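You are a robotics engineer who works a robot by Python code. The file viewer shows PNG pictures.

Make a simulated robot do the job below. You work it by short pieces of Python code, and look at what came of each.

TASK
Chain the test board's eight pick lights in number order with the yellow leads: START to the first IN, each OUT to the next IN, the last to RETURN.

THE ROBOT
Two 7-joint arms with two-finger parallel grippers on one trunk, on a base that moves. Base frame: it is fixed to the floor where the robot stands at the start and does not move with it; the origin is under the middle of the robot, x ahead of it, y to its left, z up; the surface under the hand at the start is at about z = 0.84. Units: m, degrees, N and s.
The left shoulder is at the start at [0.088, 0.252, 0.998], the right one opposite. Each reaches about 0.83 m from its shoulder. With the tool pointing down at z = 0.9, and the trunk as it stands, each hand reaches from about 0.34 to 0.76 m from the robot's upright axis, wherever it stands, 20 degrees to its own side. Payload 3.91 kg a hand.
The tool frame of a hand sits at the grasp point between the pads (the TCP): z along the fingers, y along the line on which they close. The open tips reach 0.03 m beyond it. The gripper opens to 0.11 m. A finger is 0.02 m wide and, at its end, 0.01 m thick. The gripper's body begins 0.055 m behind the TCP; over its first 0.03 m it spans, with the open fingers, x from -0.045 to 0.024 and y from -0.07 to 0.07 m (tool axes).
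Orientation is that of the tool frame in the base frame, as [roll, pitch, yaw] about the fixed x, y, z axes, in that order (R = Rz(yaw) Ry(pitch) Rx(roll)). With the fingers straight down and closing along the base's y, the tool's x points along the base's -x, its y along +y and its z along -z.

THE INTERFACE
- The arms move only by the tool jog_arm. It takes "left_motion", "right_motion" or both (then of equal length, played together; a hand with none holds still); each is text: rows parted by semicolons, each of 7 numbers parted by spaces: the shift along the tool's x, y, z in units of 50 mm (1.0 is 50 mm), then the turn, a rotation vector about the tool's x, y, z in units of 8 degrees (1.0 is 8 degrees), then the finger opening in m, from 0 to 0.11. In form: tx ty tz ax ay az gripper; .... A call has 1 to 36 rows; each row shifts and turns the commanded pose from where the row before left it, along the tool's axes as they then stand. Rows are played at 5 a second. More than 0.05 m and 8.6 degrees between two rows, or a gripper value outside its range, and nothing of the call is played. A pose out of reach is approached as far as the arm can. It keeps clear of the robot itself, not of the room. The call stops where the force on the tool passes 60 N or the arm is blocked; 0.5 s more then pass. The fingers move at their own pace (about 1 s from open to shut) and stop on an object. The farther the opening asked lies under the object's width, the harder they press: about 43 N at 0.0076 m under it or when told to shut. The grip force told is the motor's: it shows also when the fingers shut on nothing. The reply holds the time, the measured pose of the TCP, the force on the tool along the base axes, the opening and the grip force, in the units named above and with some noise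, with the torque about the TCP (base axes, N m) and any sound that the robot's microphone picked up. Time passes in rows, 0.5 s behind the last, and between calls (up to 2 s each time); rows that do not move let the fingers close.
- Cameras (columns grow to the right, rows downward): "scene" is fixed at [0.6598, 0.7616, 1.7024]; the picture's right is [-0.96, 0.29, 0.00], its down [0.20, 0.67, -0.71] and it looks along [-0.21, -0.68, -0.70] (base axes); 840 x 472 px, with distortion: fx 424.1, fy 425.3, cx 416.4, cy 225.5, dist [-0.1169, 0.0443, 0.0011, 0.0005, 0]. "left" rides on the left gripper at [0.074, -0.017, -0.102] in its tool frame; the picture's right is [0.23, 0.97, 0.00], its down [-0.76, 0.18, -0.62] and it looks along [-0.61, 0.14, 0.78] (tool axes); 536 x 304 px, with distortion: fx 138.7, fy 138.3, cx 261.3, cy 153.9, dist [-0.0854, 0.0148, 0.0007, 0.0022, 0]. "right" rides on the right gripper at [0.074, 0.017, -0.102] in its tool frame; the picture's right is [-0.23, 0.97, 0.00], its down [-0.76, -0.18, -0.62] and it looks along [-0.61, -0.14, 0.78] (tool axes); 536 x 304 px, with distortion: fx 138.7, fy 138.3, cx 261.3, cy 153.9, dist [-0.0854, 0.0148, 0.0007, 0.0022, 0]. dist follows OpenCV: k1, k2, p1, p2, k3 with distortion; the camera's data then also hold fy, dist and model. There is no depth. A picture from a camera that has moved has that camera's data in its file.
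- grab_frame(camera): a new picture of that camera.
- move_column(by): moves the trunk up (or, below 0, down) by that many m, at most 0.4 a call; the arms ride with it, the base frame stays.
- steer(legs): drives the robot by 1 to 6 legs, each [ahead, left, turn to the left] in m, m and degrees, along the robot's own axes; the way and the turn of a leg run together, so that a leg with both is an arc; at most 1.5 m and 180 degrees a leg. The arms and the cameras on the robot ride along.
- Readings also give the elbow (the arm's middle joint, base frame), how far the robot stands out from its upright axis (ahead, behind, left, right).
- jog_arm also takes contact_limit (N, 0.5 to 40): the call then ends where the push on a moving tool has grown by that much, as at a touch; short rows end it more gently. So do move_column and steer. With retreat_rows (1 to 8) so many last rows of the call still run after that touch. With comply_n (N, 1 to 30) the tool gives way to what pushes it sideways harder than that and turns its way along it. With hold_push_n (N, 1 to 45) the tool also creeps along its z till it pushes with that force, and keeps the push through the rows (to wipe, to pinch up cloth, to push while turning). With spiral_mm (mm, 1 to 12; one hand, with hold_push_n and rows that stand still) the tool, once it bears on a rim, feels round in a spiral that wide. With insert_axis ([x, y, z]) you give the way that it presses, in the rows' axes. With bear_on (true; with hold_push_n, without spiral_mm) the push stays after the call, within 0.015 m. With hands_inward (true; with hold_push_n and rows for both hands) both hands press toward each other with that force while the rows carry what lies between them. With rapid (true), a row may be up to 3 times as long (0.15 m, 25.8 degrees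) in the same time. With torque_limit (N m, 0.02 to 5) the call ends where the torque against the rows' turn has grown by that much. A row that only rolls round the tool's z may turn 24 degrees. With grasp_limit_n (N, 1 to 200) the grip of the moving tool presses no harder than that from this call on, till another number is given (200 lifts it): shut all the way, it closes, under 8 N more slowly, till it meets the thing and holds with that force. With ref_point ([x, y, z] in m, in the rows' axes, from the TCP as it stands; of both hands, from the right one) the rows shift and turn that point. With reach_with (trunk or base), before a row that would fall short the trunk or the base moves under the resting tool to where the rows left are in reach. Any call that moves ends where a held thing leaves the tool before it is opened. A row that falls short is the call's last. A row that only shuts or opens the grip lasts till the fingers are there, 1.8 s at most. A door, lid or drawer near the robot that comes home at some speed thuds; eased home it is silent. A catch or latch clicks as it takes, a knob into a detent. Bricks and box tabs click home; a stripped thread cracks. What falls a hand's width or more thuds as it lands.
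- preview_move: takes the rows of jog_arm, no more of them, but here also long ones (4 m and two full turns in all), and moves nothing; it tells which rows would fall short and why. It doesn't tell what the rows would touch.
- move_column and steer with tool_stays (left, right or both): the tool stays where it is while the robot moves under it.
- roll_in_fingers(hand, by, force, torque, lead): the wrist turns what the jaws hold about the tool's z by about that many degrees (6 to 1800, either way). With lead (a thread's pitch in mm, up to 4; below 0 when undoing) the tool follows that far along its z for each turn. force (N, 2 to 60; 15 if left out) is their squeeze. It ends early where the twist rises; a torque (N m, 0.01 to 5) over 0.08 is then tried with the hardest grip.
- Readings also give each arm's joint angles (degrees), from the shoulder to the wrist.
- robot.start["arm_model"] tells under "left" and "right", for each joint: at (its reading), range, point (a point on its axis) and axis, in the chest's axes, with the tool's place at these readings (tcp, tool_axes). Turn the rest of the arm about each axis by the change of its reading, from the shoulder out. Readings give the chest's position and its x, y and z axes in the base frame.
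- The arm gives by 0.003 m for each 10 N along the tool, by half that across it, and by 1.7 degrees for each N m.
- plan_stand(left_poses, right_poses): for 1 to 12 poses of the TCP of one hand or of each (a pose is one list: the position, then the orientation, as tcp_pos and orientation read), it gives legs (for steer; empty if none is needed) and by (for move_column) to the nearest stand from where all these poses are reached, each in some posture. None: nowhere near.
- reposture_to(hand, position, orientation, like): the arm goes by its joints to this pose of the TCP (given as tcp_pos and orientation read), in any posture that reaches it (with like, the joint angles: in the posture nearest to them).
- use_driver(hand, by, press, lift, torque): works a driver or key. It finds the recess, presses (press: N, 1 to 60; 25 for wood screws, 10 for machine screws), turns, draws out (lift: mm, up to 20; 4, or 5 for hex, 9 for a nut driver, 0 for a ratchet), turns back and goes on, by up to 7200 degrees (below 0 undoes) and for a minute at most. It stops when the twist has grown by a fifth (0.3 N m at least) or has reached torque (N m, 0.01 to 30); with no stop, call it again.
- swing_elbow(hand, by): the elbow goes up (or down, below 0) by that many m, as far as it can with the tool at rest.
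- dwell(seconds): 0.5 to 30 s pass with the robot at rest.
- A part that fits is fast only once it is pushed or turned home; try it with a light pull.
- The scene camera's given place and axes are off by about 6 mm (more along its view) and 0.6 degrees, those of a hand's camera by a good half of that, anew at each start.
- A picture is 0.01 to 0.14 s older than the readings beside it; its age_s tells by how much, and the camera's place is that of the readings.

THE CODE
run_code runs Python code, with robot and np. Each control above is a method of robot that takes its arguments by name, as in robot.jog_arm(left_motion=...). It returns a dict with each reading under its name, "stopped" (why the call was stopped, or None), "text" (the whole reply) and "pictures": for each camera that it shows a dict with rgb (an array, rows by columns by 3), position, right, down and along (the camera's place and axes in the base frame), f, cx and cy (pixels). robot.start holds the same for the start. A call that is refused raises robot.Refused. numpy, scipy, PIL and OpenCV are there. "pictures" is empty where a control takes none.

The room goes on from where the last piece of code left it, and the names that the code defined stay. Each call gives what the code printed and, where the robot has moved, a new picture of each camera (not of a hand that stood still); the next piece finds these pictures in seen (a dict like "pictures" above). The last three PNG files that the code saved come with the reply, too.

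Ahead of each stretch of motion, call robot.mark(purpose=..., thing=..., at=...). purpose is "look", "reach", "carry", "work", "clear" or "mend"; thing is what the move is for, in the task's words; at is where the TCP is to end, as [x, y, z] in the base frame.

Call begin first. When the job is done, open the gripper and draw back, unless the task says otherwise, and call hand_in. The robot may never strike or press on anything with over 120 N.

Request:
begin()

```text
The code runs in /workdir/runs/start0.
t: 0.0
left_tcp_pos: [0.4748, 0.0356, 1.1747]
left_orientation: [180.0, 0.0, -179.9]
left_contact_force: [0.1, 0.1, -0.2]
left_wrist_torque: [-0.03, 0.0, 0.0]
left_finger_gap: 0.11
left_grip_force: 0.0
left_joint angles: [166.8, 8.6, -85.4, 64.2, -55.4, 115.2, -114.7]
left_elbow: [0.3387, 0.2722, 1.2207]
right_tcp_pos: [0.3256, -0.2834, 1.2505]
right_orientation: [179.9, 0.0, -179.9]
right_contact_force: [-0.1, -0.3, 0.1]
right_wrist_torque: [0.0, 0.01, -0.04]
right_finger_gap: 0.1102
right_grip_force: 0.0
right_joint angles: [38.4, 146.1, 39.8, 87.6, 153.8, -115.2, 34.1]
right_elbow: [0.0961, -0.4213, 1.2865]
trunk travel left (down, up): [-0.257, 0.257]
robot x, y, heading: [-0.0026, -0.0016, 0.1]
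stands out: [0.523, 0.321, 0.342, 0.502]
chest position: [0.0714, 0.0, 1.0107]
chest axes: [[0.8109, 0.0, -0.5852], [0.0, 1.0, 0.0], [0.5852, 0.0, 0.8109]]
at 0 s; pictures: scene, right, left
```

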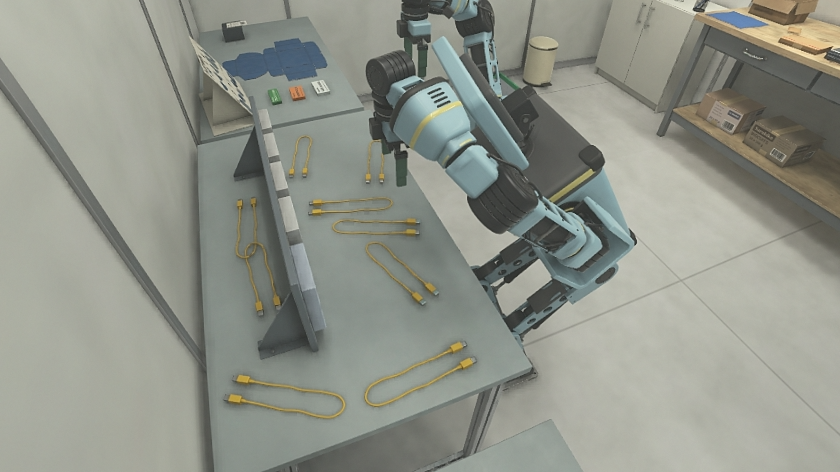

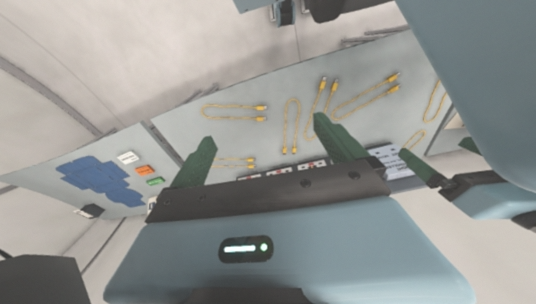

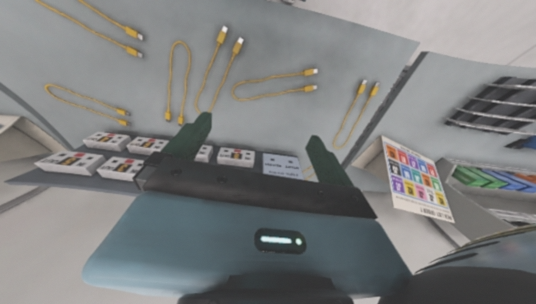

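```python
from PIL import Image
import numpy as np, cv2
print(robot.start.keys())
for k,v in robot.start.items():
    if k not in ('pictures',): print(k, v)
for c,p in robot.start['pictures'].items():
    print(c,{k:v for k,v in p.items() if k!='rgb'})
def sv(p,name,s=2,crop=None):
    a=p['rgb'] if isinstance(p,dict) else p
    if crop: a=a[crop[1]:crop[3],crop[0]:crop[2]]
    Image.fromarray(np.ascontiguousarray(a)).resize((int(a.shape[1]*s),int(a.shape[0]*s)),Image.BICUBIC).save(name)
P=robot.start['pictures']
sv(P['scene'],'a.png',3,(170,80,560,450))
sv(P['left'],'b.png',3)
sv(P['right'],'c.png',3)
```

```text
dict_keys(['stopped', 'text', 't', 'left_tcp_pos', 'left_orientation', 'left_contact_force', 'left_wrist_torque', 'left_finger_gap', 'left_grip_force', 'left_joint angles', 'left_elbow', 'right_tcp_pos', 'right_orientation', 'right_contact_force', 'right_wrist_torque', 'right_finger_gap', 'right_grip_force', 'right_joint angles', 'right_elbow', 'trunk travel left (down, up)', 'robot x, y, heading', 'stands out', 'chest position', 'chest axes', 'pictures', 'arm_model'])
stopped None
text t: 0.0
left_tcp_pos: [0.4748, 0.0356, 1.1747]
left_orientation: [180.0, 0.0, -179.9]
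left_contact_force: [0.1, 0.1, -0.2]
left_wrist_torque: [-0.03, 0.0, 0.0]
left_finger_gap: 0.11
left_grip_force: 0.0
left_joint angles: [166.8, 8.6, -85.4, 64.2, -55.4, 115.2, -114.7]
left_elbow: [0.3387, 0.2722, 1.2207]
right_tcp_pos: [0.3256, -0.2834, 1.2505]
right_orientation: [179.9, 0.0, -179.9]
right_contact_force: [-0.1, -0.3, 0.1]
right_wrist_torque: [0.0, 0.01, -0.04]
right_finger_gap: 0.1102
right_grip_force: 0.0
right_joint angles: [38.4, 146.1, 39.8, 87.6, 153.8, -115.2, 34.1]
right_elbow: [0.0961, -0.4213, 1.2865]
trunk travel left (down, up): [-0.257, 0.257]
robot x, y, heading: [-0.0026, -0.0016, 0.1]
stands out: [0.523, 0.321, 0.342, 0.502]
chest position: [0.0714, 0.0, 1.0107]
chest axes: [[0.8109, 0.0, -0.5852], [0.0, 1.0, 0.0], [0.5852, 0.0, 0.8109]]
t 0.0
left_tcp_pos [0.4748, 0.0356, 1.1747]
left_orientation [180.0, 0.0, -179.9]
left_contact_force [0.1, 0.1, -0.2]
left_wrist_torque [-0.03, 0.0, 0.0]
left_finger_gap 0.11
left_grip_force 0.0
left_joint angles [166.8, 8.6, -85.4, 64.2, -55.4, 115.2, -114.7]
left_elbow [0.3387, 0.2722, 1.2207]
right_tcp_pos [0.3256, -0.2834, 1.2505]
right_orientation [179.9, 0.0, -179.9]
right_contact_force [-0.1, -0.3, 0.1]
right_wrist_torque [0.0, 0.01, -0.04]
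right_finger_gap 0.1102
right_grip_force 0.0
right_joint angles [38.4, 146.1, 39.8, 87.6, 153.8, -115.2, 34.1]
right_elbow [0.0961, -0.4213, 1.2865]
trunk travel left (down, up) [-0.257, 0.257]
robot x, y, heading [-0.0026, -0.0016, 0.1]
stands out [0.523, 0.321, 0.342, 0.502]
chest position [0.0714, 0.0, 1.0107]
chest axes [[0.8109, 0.0, -0.5852], [0.0, 1.0, 0.0], [0.5852, 0.0, 0.8109]]
arm_model {'left': {'at': [166.76, 8.61, -85.36, 64.15, -55.4, 115.16, -114.7], 'range': [[-66.0, 170.0], [-23.0, 147.0], [-147.0, 147.0], [2.0, 144.0], [-164.0, 164.0], [-115.0, 115.0], [-172.0, 172.0]], 'point': [[0.02, 0.182, 0.0], [0.02, 0.252, 0.0], [0.0426, 0.267, 0.0961], [0.094, 0.2723, 0.3252], [0.1065, 0.2084, 0.4048], [0.1187, 0.0368, 0.5233], [0.1509, 0.0368, 0.4787]], 'axis': [[0.0, -1.0, 0.0], [-0.9734, 0.0, 0.229], [-0.2264, -0.1498, -0.9625], [0.973, -0.08, -0.2164], [-0.0586, 0.8216, -0.5671], [0.7362, 0.4192, 0.5313], [-0.5853, 0.0004, 0.8108]], 'slides': [False, False, False, False, False, False, False], 'tcp': [0.2299, 0.0367, 0.3692], 'tool_axes': [[-0.8108, -0.0014, -0.5853], [-0.0009, 1.0, -0.0012], [0.5853, -0.0004, -0.8108]]}, 'right': {'at': [38.42, 146.12, 39.76, 87.6, 153.82, -115.16, 34.06], 'range': [[-66.0, 170.0], [-23.0, 147.0], [-147.0, 147.0], [2.0, 144.0], [-164.0, 164.0], [-115.0, 115.0], [-172.0, 172.0]], 'point': [[0.02, -0.182, 0.0], [0.02, -0.252, 0.0], [-0.0315, -0.3077, 0.0649], [-0.1403, -0.4216, 0.2392], [-0.1209, -0.3891, 0.3348], [-0.0459, -0.2832, 0.4985], [-0.0137, -0.2832, 0.4539]], 'axis': [[0.0, -1.0, 0.0], [-0.7835, 0.0, -0.6214], [-0.5159, -0.5574, 0.6505], [-0.7674, 0.6383, -0.0616], [0.3589, 0.5071, 0.7836], [0.4542, -0.8283, 0.328], [0.5854, -0.0001, -0.8108]], 'slides': [False, False, False, False, False, False, False], 'tcp': [0.0653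, -0.2832, 0.3444], 'tool_axes': [[-0.8108, -0.0002, -0.5854], [-0.0002, 1.0, -0.0002], [0.5854, -0.0001, -0.8108]]}}
scene {'position': array([0.6598, 0.7616, 1.7024]), 'right': array([-0.9575,  0.2885,  0.    ]), 'down': array([ 0.203 ,  0.6735, -0.7107]), 'along': array([-0.2051, -0.6805, -0.7035]), 'f': 424.1, 'cx': 416.4, 'cy': 225.5, 'fy': 425.3, 'dist': array([-0.1169,  0.0443,  0.0011,  0.0005,  0.    ]), 'model': 'radial', 'age_s': 0.072}
right {'position': array([ 0.2528, -0.2659,  1.3523]), 'right': array([ 2.264e-01,  9.740e-01, -1.000e-04]), 'down': array([ 0.7616, -0.1769,  0.6234]), 'along': array([ 0.6072, -0.1412, -0.7819]), 'f': 138.7, 'cx': 261.3, 'cy': 153.9, 'fy': 138.3, 'dist': array([-0.0854,  0.0148,  0.0007,  0.0022,  0.    ]), 'model': 'radial', 'age_s': 0.043}
left {'position': array([0.4002, 0.0196, 1.2768]), 'right': array([-2.276e-01,  9.737e-01,  3.000e-04]), 'down': array([0.7612, 0.1777, 0.6237]), 'along': array([ 0.6073,  0.1422, -0.7816]), 'f': 138.7, 'cx': 261.3, 'cy': 153.9, 'fy': 138.3, 'dist': array([-0.0854,  0.0148,  0.0007,  0.0022,  0.    ]), 'model': 'radial', 'age_s': 0.054}
at 0 s; pictures: a.png, b.png, c.png
```

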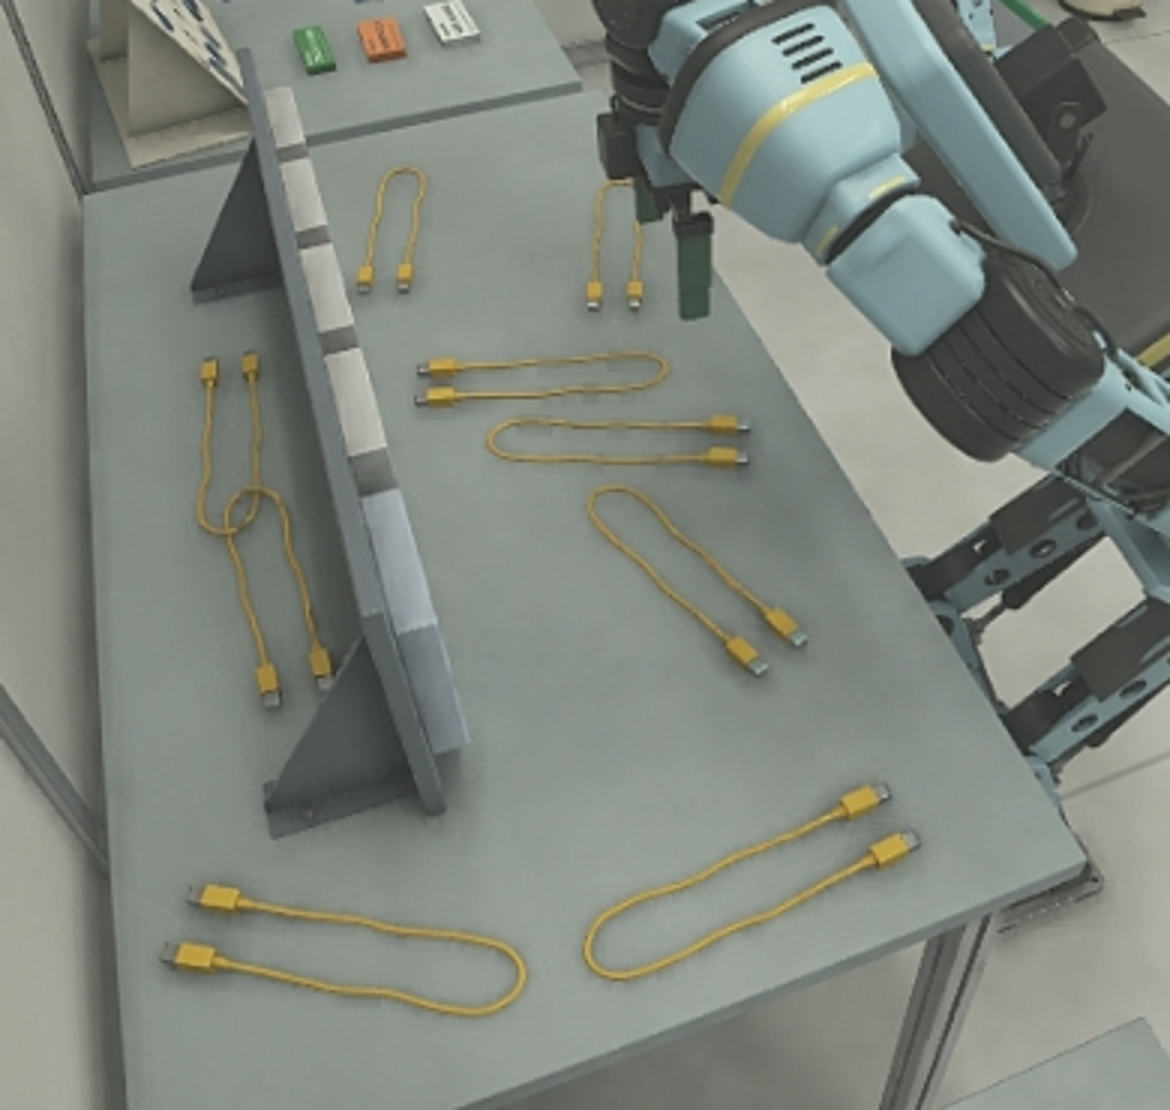

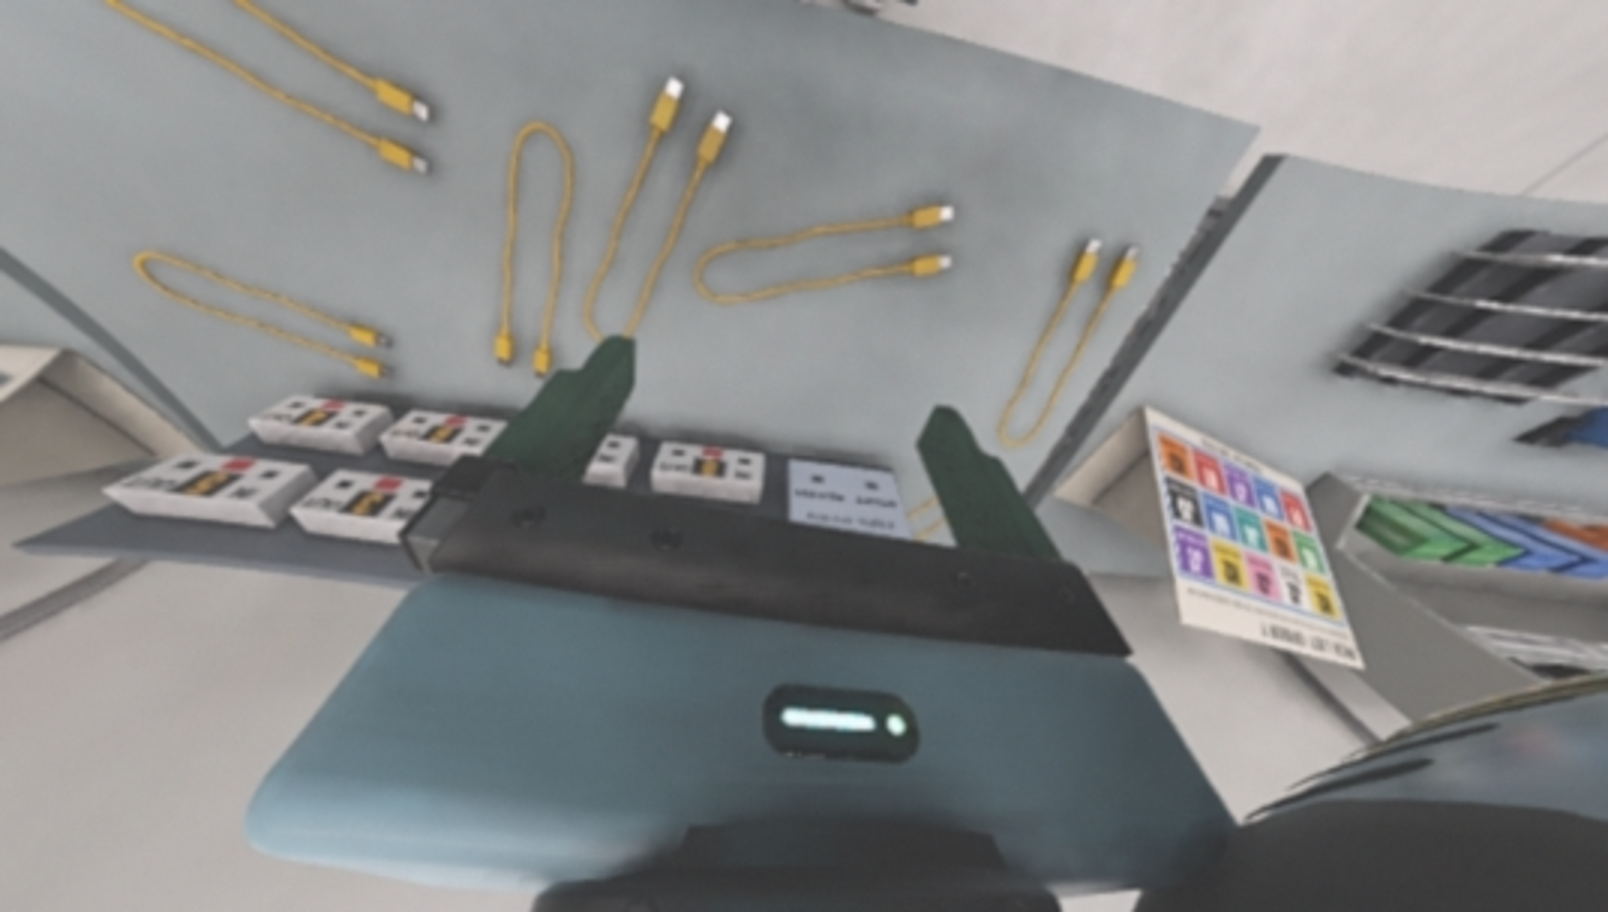

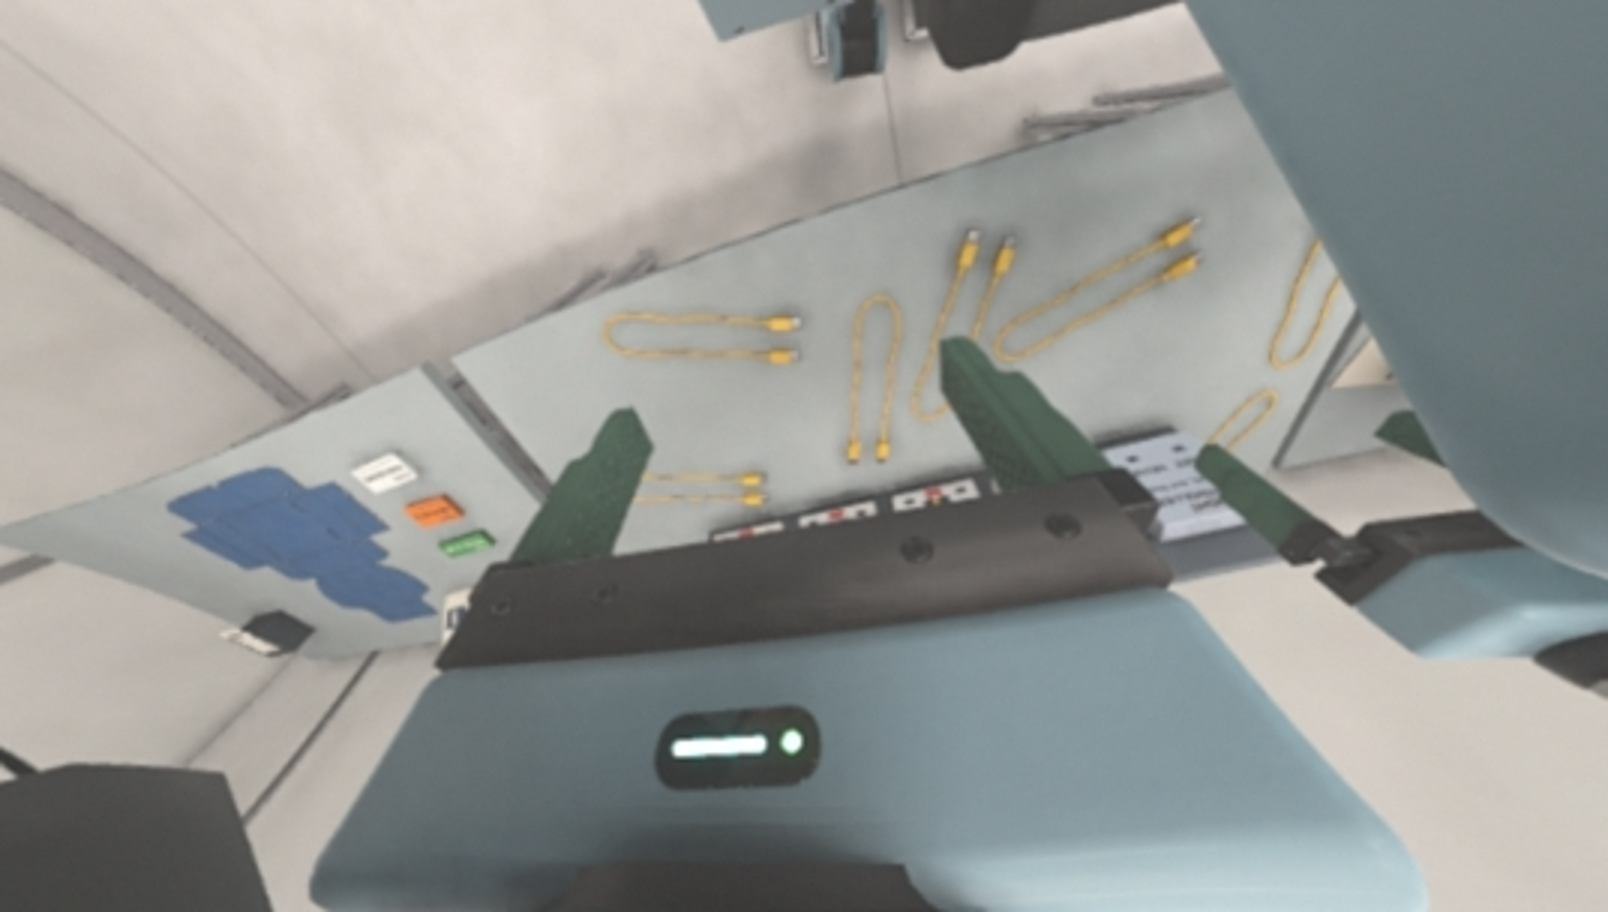

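```python
from scipy.spatial.transform import Rotation as Rot
from PIL import ImageDraw
def K(p): return np.array([[p['f'],0,p['cx']],[0,p['fy'],p['cy']],[0,0,1.]])
def Rc(p): 
    M=np.array([p['right'],p['down'],p['along']],float)
    u,s,vt=np.linalg.svd(M); return u@vt
def proj(p,X):
    X=np.asarray(X,float); sh=X.shape[:-1]
    c=(X.reshape(-1,3)-p['position'])@Rc(p).T
    z=np.where(c[:,2]>1e-4,c[:,2],np.nan)
    x=c[:,0]/z;y=c[:,1]/z
    k1,k2,p1,p2,k3=p['dist']; r2=x*x+y*y
    d=1+k1*r2+k2*r2*r2+k3*r2**3
    xd=x*d+2*p1*x*y+p2*(r2+2*x*x); yd=y*d+p1*(r2+2*y*y)+2*p2*x*y
    return np.stack([p['f']*xd+p['cx'],p['fy']*yd+p['cy']],-1).reshape(sh+(2,))
def ray(p,uv):
    uv=np.asarray(uv,float)
    xd=(uv[...,0]-p['cx'])/p['f']; yd=(uv[...,1]-p['cy'])/p['fy']
    k1,k2,p1,p2,k3=p['dist']; x=xd.copy();y=yd.copy()
    for i in range(60):
        r2=x*x+y*y; d=1+k1*r2+k2*r2*r2+k3*r2**3
        x=0.5*x+0.5*(xd-2*p1*x*y-p2*(r2+2*x*x))/d; y=0.5*y+0.5*(yd-p1*(r2+2*y*y)-2*p2*x*y)/d
    v=np.stack([x,y,np.ones_like(x)],-1)@Rc(p)
    return v/np.linalg.norm(v,axis=-1,keepdims=True)
def hit(p,uv,ax,val):
    r=ray(p,uv); t=(val-p['position'][ax])/r[...,ax]
    return p['position']+r*np.asarray(t)[...,None]
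def tri(obs):
    A=np.zeros((3,3));b=np.zeros(3)
    for p,uv in obs:
        r=ray(p,uv);M=np.eye(3)-np.outer(r,r);A+=M;b+=M@p['position']
    X=np.linalg.solve(A,b)
    return X,[np.round(proj(p,X)-uv,2).tolist() for p,uv in obs]
def avg(cam,n=6):
    fr=[]
    for i in range(n):
        r=robot.grab_frame(camera=cam); p=r['pictures'][cam]; fr.append(p['rgb'].astype(float))
    p=dict(p); p['rgb']=np.clip(np.mean(fr,0)+.5,0,255).astype(np.uint8); p['fl']=np.mean(fr,0); return p
def warp(p,O,U,V,w,h,res):
    # pixel (i,j) -> O+U*i*res+V*j*res
    ii,jj=np.meshgrid(np.arange(w),np.arange(h))
    X=np.asarray(O)+ii[...,None]*res*np.asarray(U,float)+jj[...,None]*res*np.asarray(V,float)
    uv=np.nan_to_num(proj(p,X),nan=-99).astype(np.float32)
    return cv2.remap(p['rgb'],uv[...,0],uv[...,1],cv2.INTER_CUBIC)
def topview(p,z,x0,x1,y0,y1,res,grid=0.05,name=None):
    # up = +x, left = +y
    w=int((y1-y0)/res);h=int((x1-x0)/res)
    im=Image.fromarray(warp(p,[x1,y1,z],[0,-1,0],[-1,0,0],w,h,res)); d=ImageDraw.Draw(im)
    if grid:
        for x in np.arange(np.ceil(x0/grid)*grid,x1,grid):
            j=(x1-x)/res; d.line([(0,j),(12,j)],fill=(255,0,0)); d.text((14,j-5),'%.3f'%x,fill=(255,0,0))
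            for y in np.arange(np.ceil(y0/grid)*grid,y1,grid):
                i=(y1-y)/res; d.ellipse([i-1,j-1,i+1,j+1],fill=(255,0,0))
        for y in np.arange(np.ceil(y0/grid)*grid,y1,grid):
            i=(y1-y)/res; d.line([(i,0),(i,12)],fill=(255,0,0)); d.text((i-12,14),'%.3f'%y,fill=(255,0,0))
    if name: im.save(name)
    return im
import time
t0=time.time()
S0=avg('scene',8);L0=avg('left',8);R0=avg('right',8)
print(time.time()-t0, robot.grab_frame(camera='scene')['text'])
topview(S0,0.843,0.2,0.95,-0.65,0.65,0.0008,name='a.png')
topview(L0,0.843,0.2,0.95,-0.65,0.65,0.0008,name='b.png')
topview(R0,0.843,0.2,0.95,-0.65,0.65,0.0008,name='c.png')
```

```text
15.320276737213135 taken
at 0 s; pictures: a.png, b.png, c.png
```

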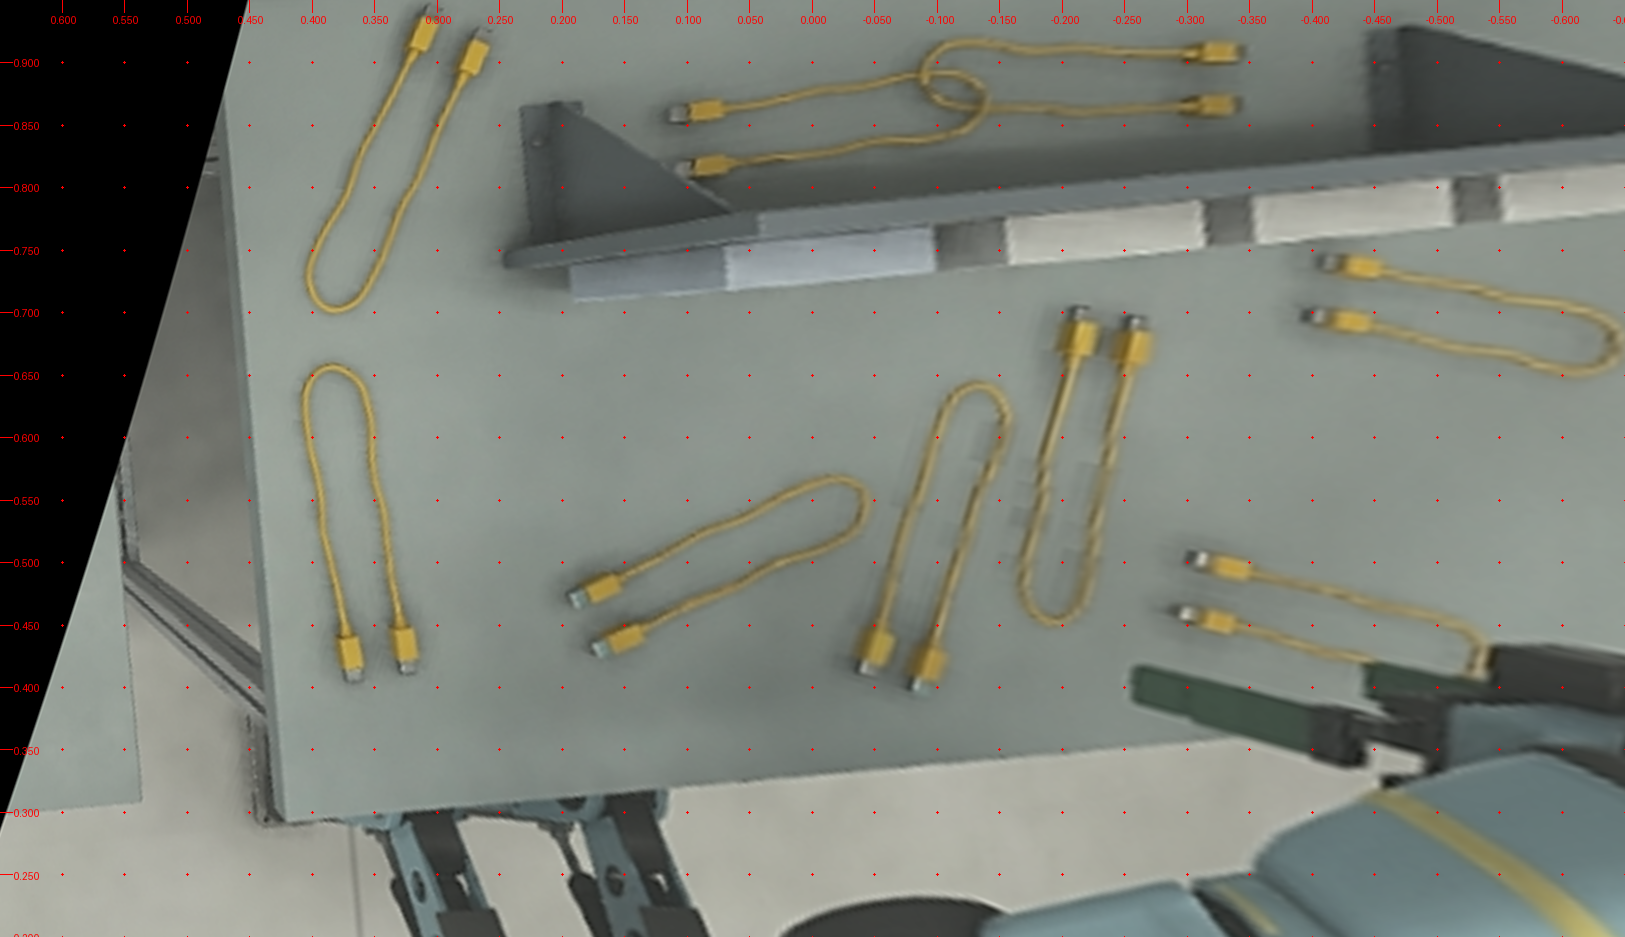

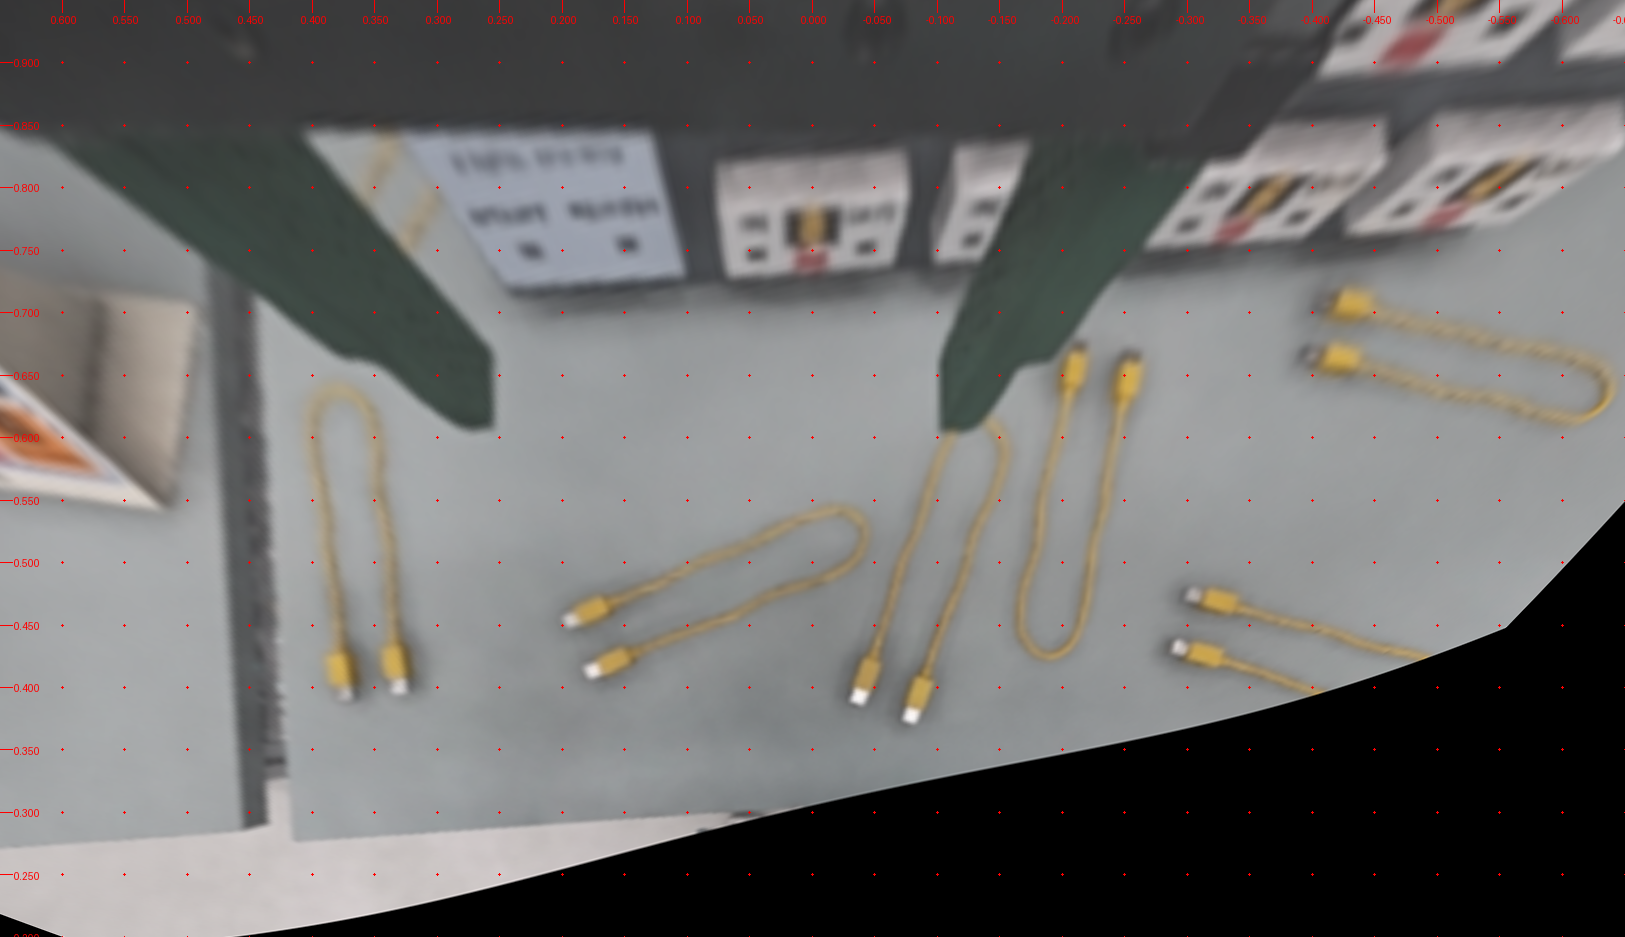

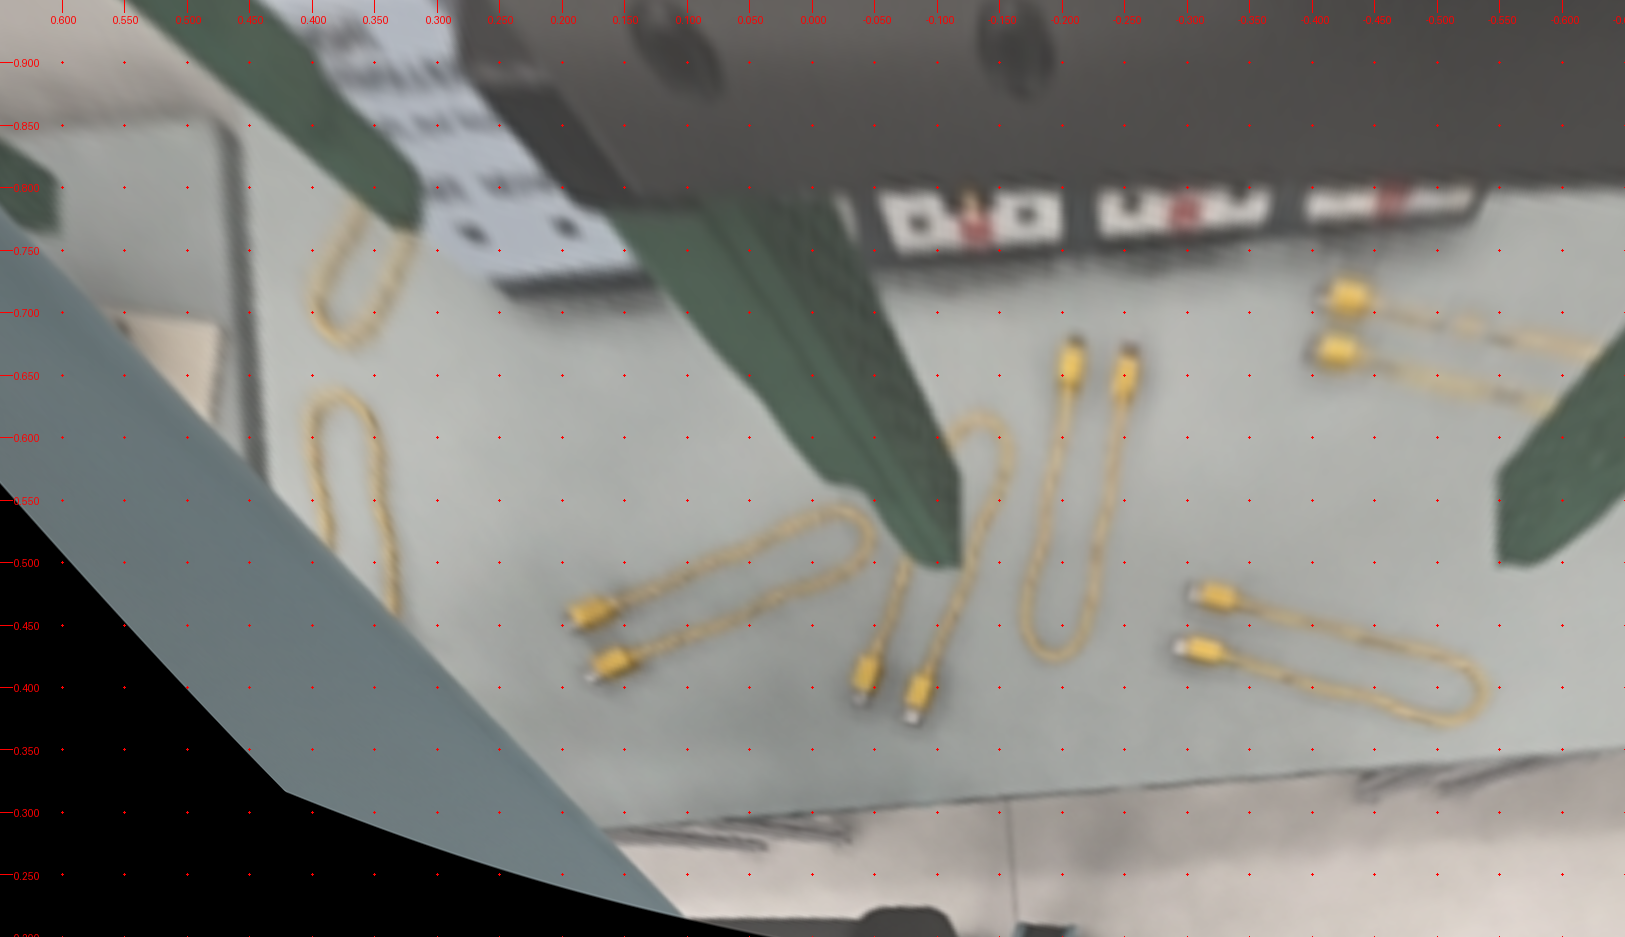

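```python
def zoom(p,crop,s,name=None,step=10,rot=False):
    a=p['rgb'][crop[1]:crop[3],crop[0]:crop[2]]
    im=Image.fromarray(np.ascontiguousarray(a)).resize((int(a.shape[1]*s),int(a.shape[0]*s)),Image.BICUBIC)
    d=ImageDraw.Draw(im)
    for u in range(-(-crop[0]//step)*step,crop[2],step):
        i=(u-crop[0]+.5)*s; d.line([(i,0),(i,8)],fill=(255,0,0)); d.text((i-8,10),str(u),fill=(255,0,0))
    for v in range(-(-crop[1]//step)*step,crop[3],step):
        j=(v-crop[1]+.5)*s; d.line([(0,j),(8,j)],fill=(255,0,0)); d.text((10,j-5),str(v),fill=(255,0,0))
    if name: im.save(name)
    return im
zoom(L0,(0,120,160,200),10,'a.png');zoom(L0,(170,120,330,200),10,'b.png');zoom(R0,(225,130,425,200),8,'c.png')
```

```text
at 0 s; pictures: a.png, b.png, c.png
```

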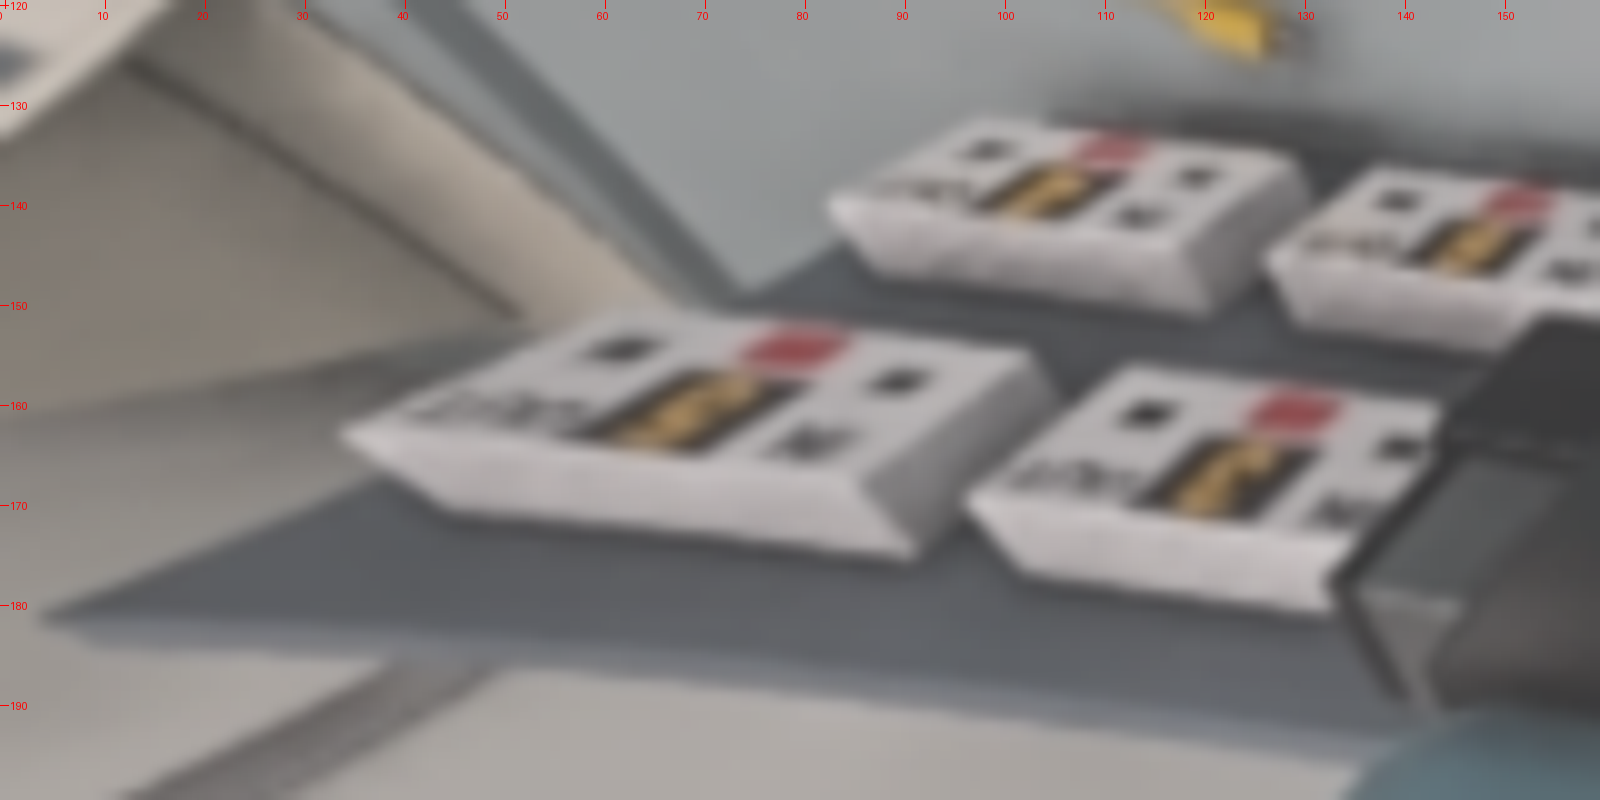

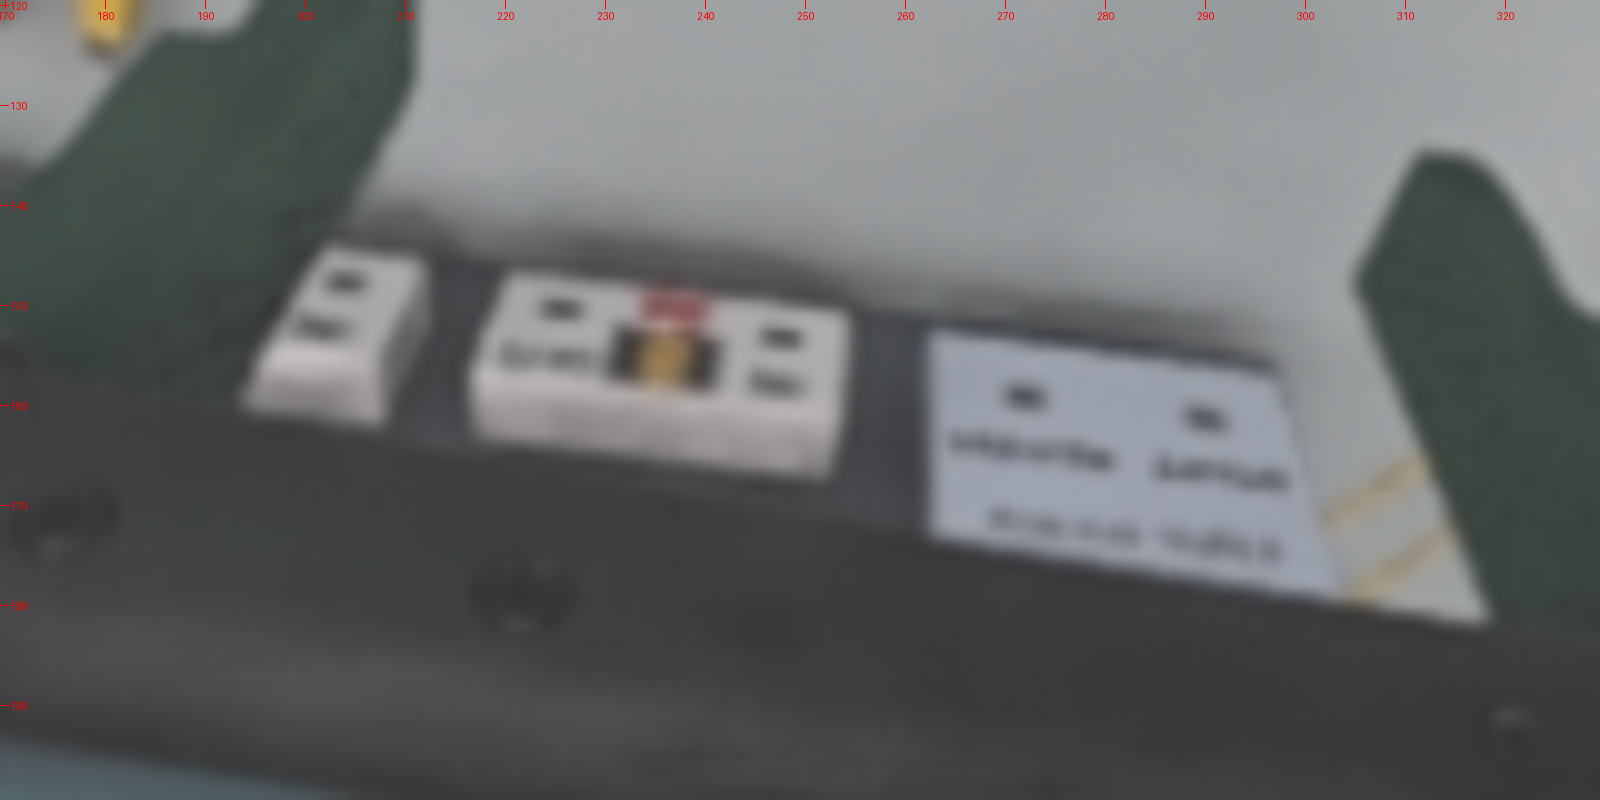

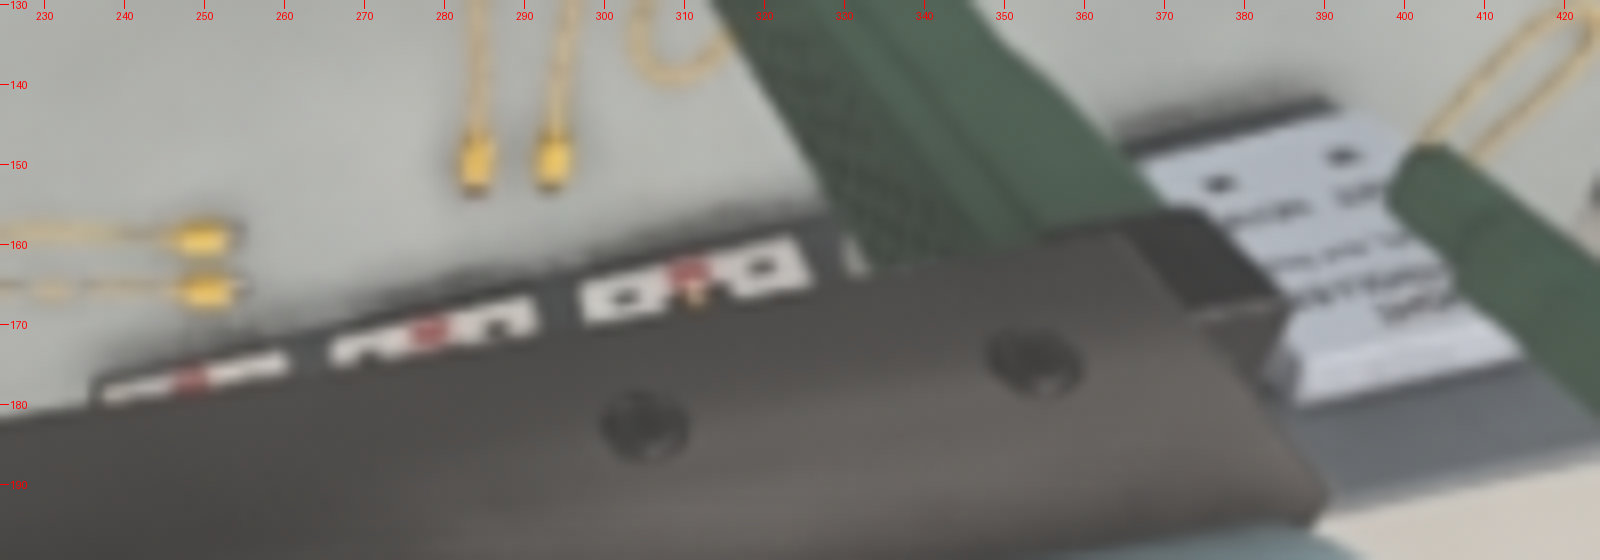

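```python
Xs=tri([(L0,(289.9,161.2)),(R0,(392.2,148.9))]);print(Xs)
Xr=tri([(L0,(271.9,159.1)),(R0,(376.8,152.4))]);print(Xr)
X2=tri([(L0,(204.0,147.7)),(R0,(319.7,162.8))]);print(X2)
print(tri([(L0,(151.2,139.8)),(R0,(278.2,171))]))
print(tri([(L0,(110.5,134.5)),(R0,(248.3,177))]))
# table plugs
print(tri([(L0,(131.3,32.3)),(R0,(259.7,108.0))]))
print(tri([(L0,(221.5,36.5)),(R0,(322,85))]))
print(tri([(L0,(167.5,115.7)),(R0,(284,149.7))]))
```

```text
(array([0.68307631, 0.18652666, 0.92273467]), [[0.13, -0.25], [-0.04, 0.23]])
(array([0.6878847, 0.1240128, 0.9225734]), [[0.13, -0.28], [-0.03, 0.25]])
(array([ 0.7078385 , -0.10718468,  0.90413102]), [[-0.03, 0.07], [0.0, -0.06]])
(array([ 0.72249486, -0.29426211,  0.89660558]), [[-0.16, 0.34], [-0.0, -0.27]])
(array([ 0.73159731, -0.44216462,  0.89636496]), [[-0.14, 0.26], [0.0, -0.21]])
(array([ 0.42920616, -0.31282072,  0.8454742 ]), [[-0.33, 0.85], [0.1, -0.6]])
(array([ 0.39658244, -0.08474295,  0.84339432]), [[-0.44, 0.74], [0.25, -0.59]])
(array([ 0.64594412, -0.25079877,  0.84514506]), [[-0.02, 0.04], [0.0, -0.03]])
at 0 s; pictures: none, as the robot has not moved
```

```python
th=np.radians(4.6)
BN=np.array([np.cos(th),np.sin(th),0]); BL=np.array([-np.sin(th),np.cos(th),0]); BZ=np.array([0,0,1.])
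B0=np.array([0.6985,0,0])
def faceview(p,s0,s1,z0,z1,res,off=0,name=None,grid=0.05):
    w=int((s1-s0)/res);h=int((z1-z0)/res)
    im=Image.fromarray(warp(p,B0+BN*off+BL*s1+BZ*z1,-BL,-BZ,w,h,res)); d=ImageDraw.Draw(im)
    if grid:
        for z in np.arange(np.ceil(z0/grid)*grid,z1,grid):
            j=(z1-z)/res; d.line([(0,j),(12,j)],fill=(255,0,0)); d.text((14,j-5),'%.3f'%z,fill=(255,0,0))
        for y in np.arange(np.ceil(s0/grid)*grid,s1,grid):
            i=(s1-y)/res; d.line([(i,0),(i,12)],fill=(255,0,0)); d.text((i-12,14),'%.3f'%y,fill=(255,0,0))
    if name: im.save(name)
    return im
faceview(L0,-0.56,0.28,0.82,1.14,0.0005,name='a.png');faceview(R0,-0.56,0.28,0.82,1.14,0.0005,name='b.png')
zoom(S0,(210,330,490,430),6,'c.png')
```

```text
at 0 s; pictures: a.png, b.png, c.png
```

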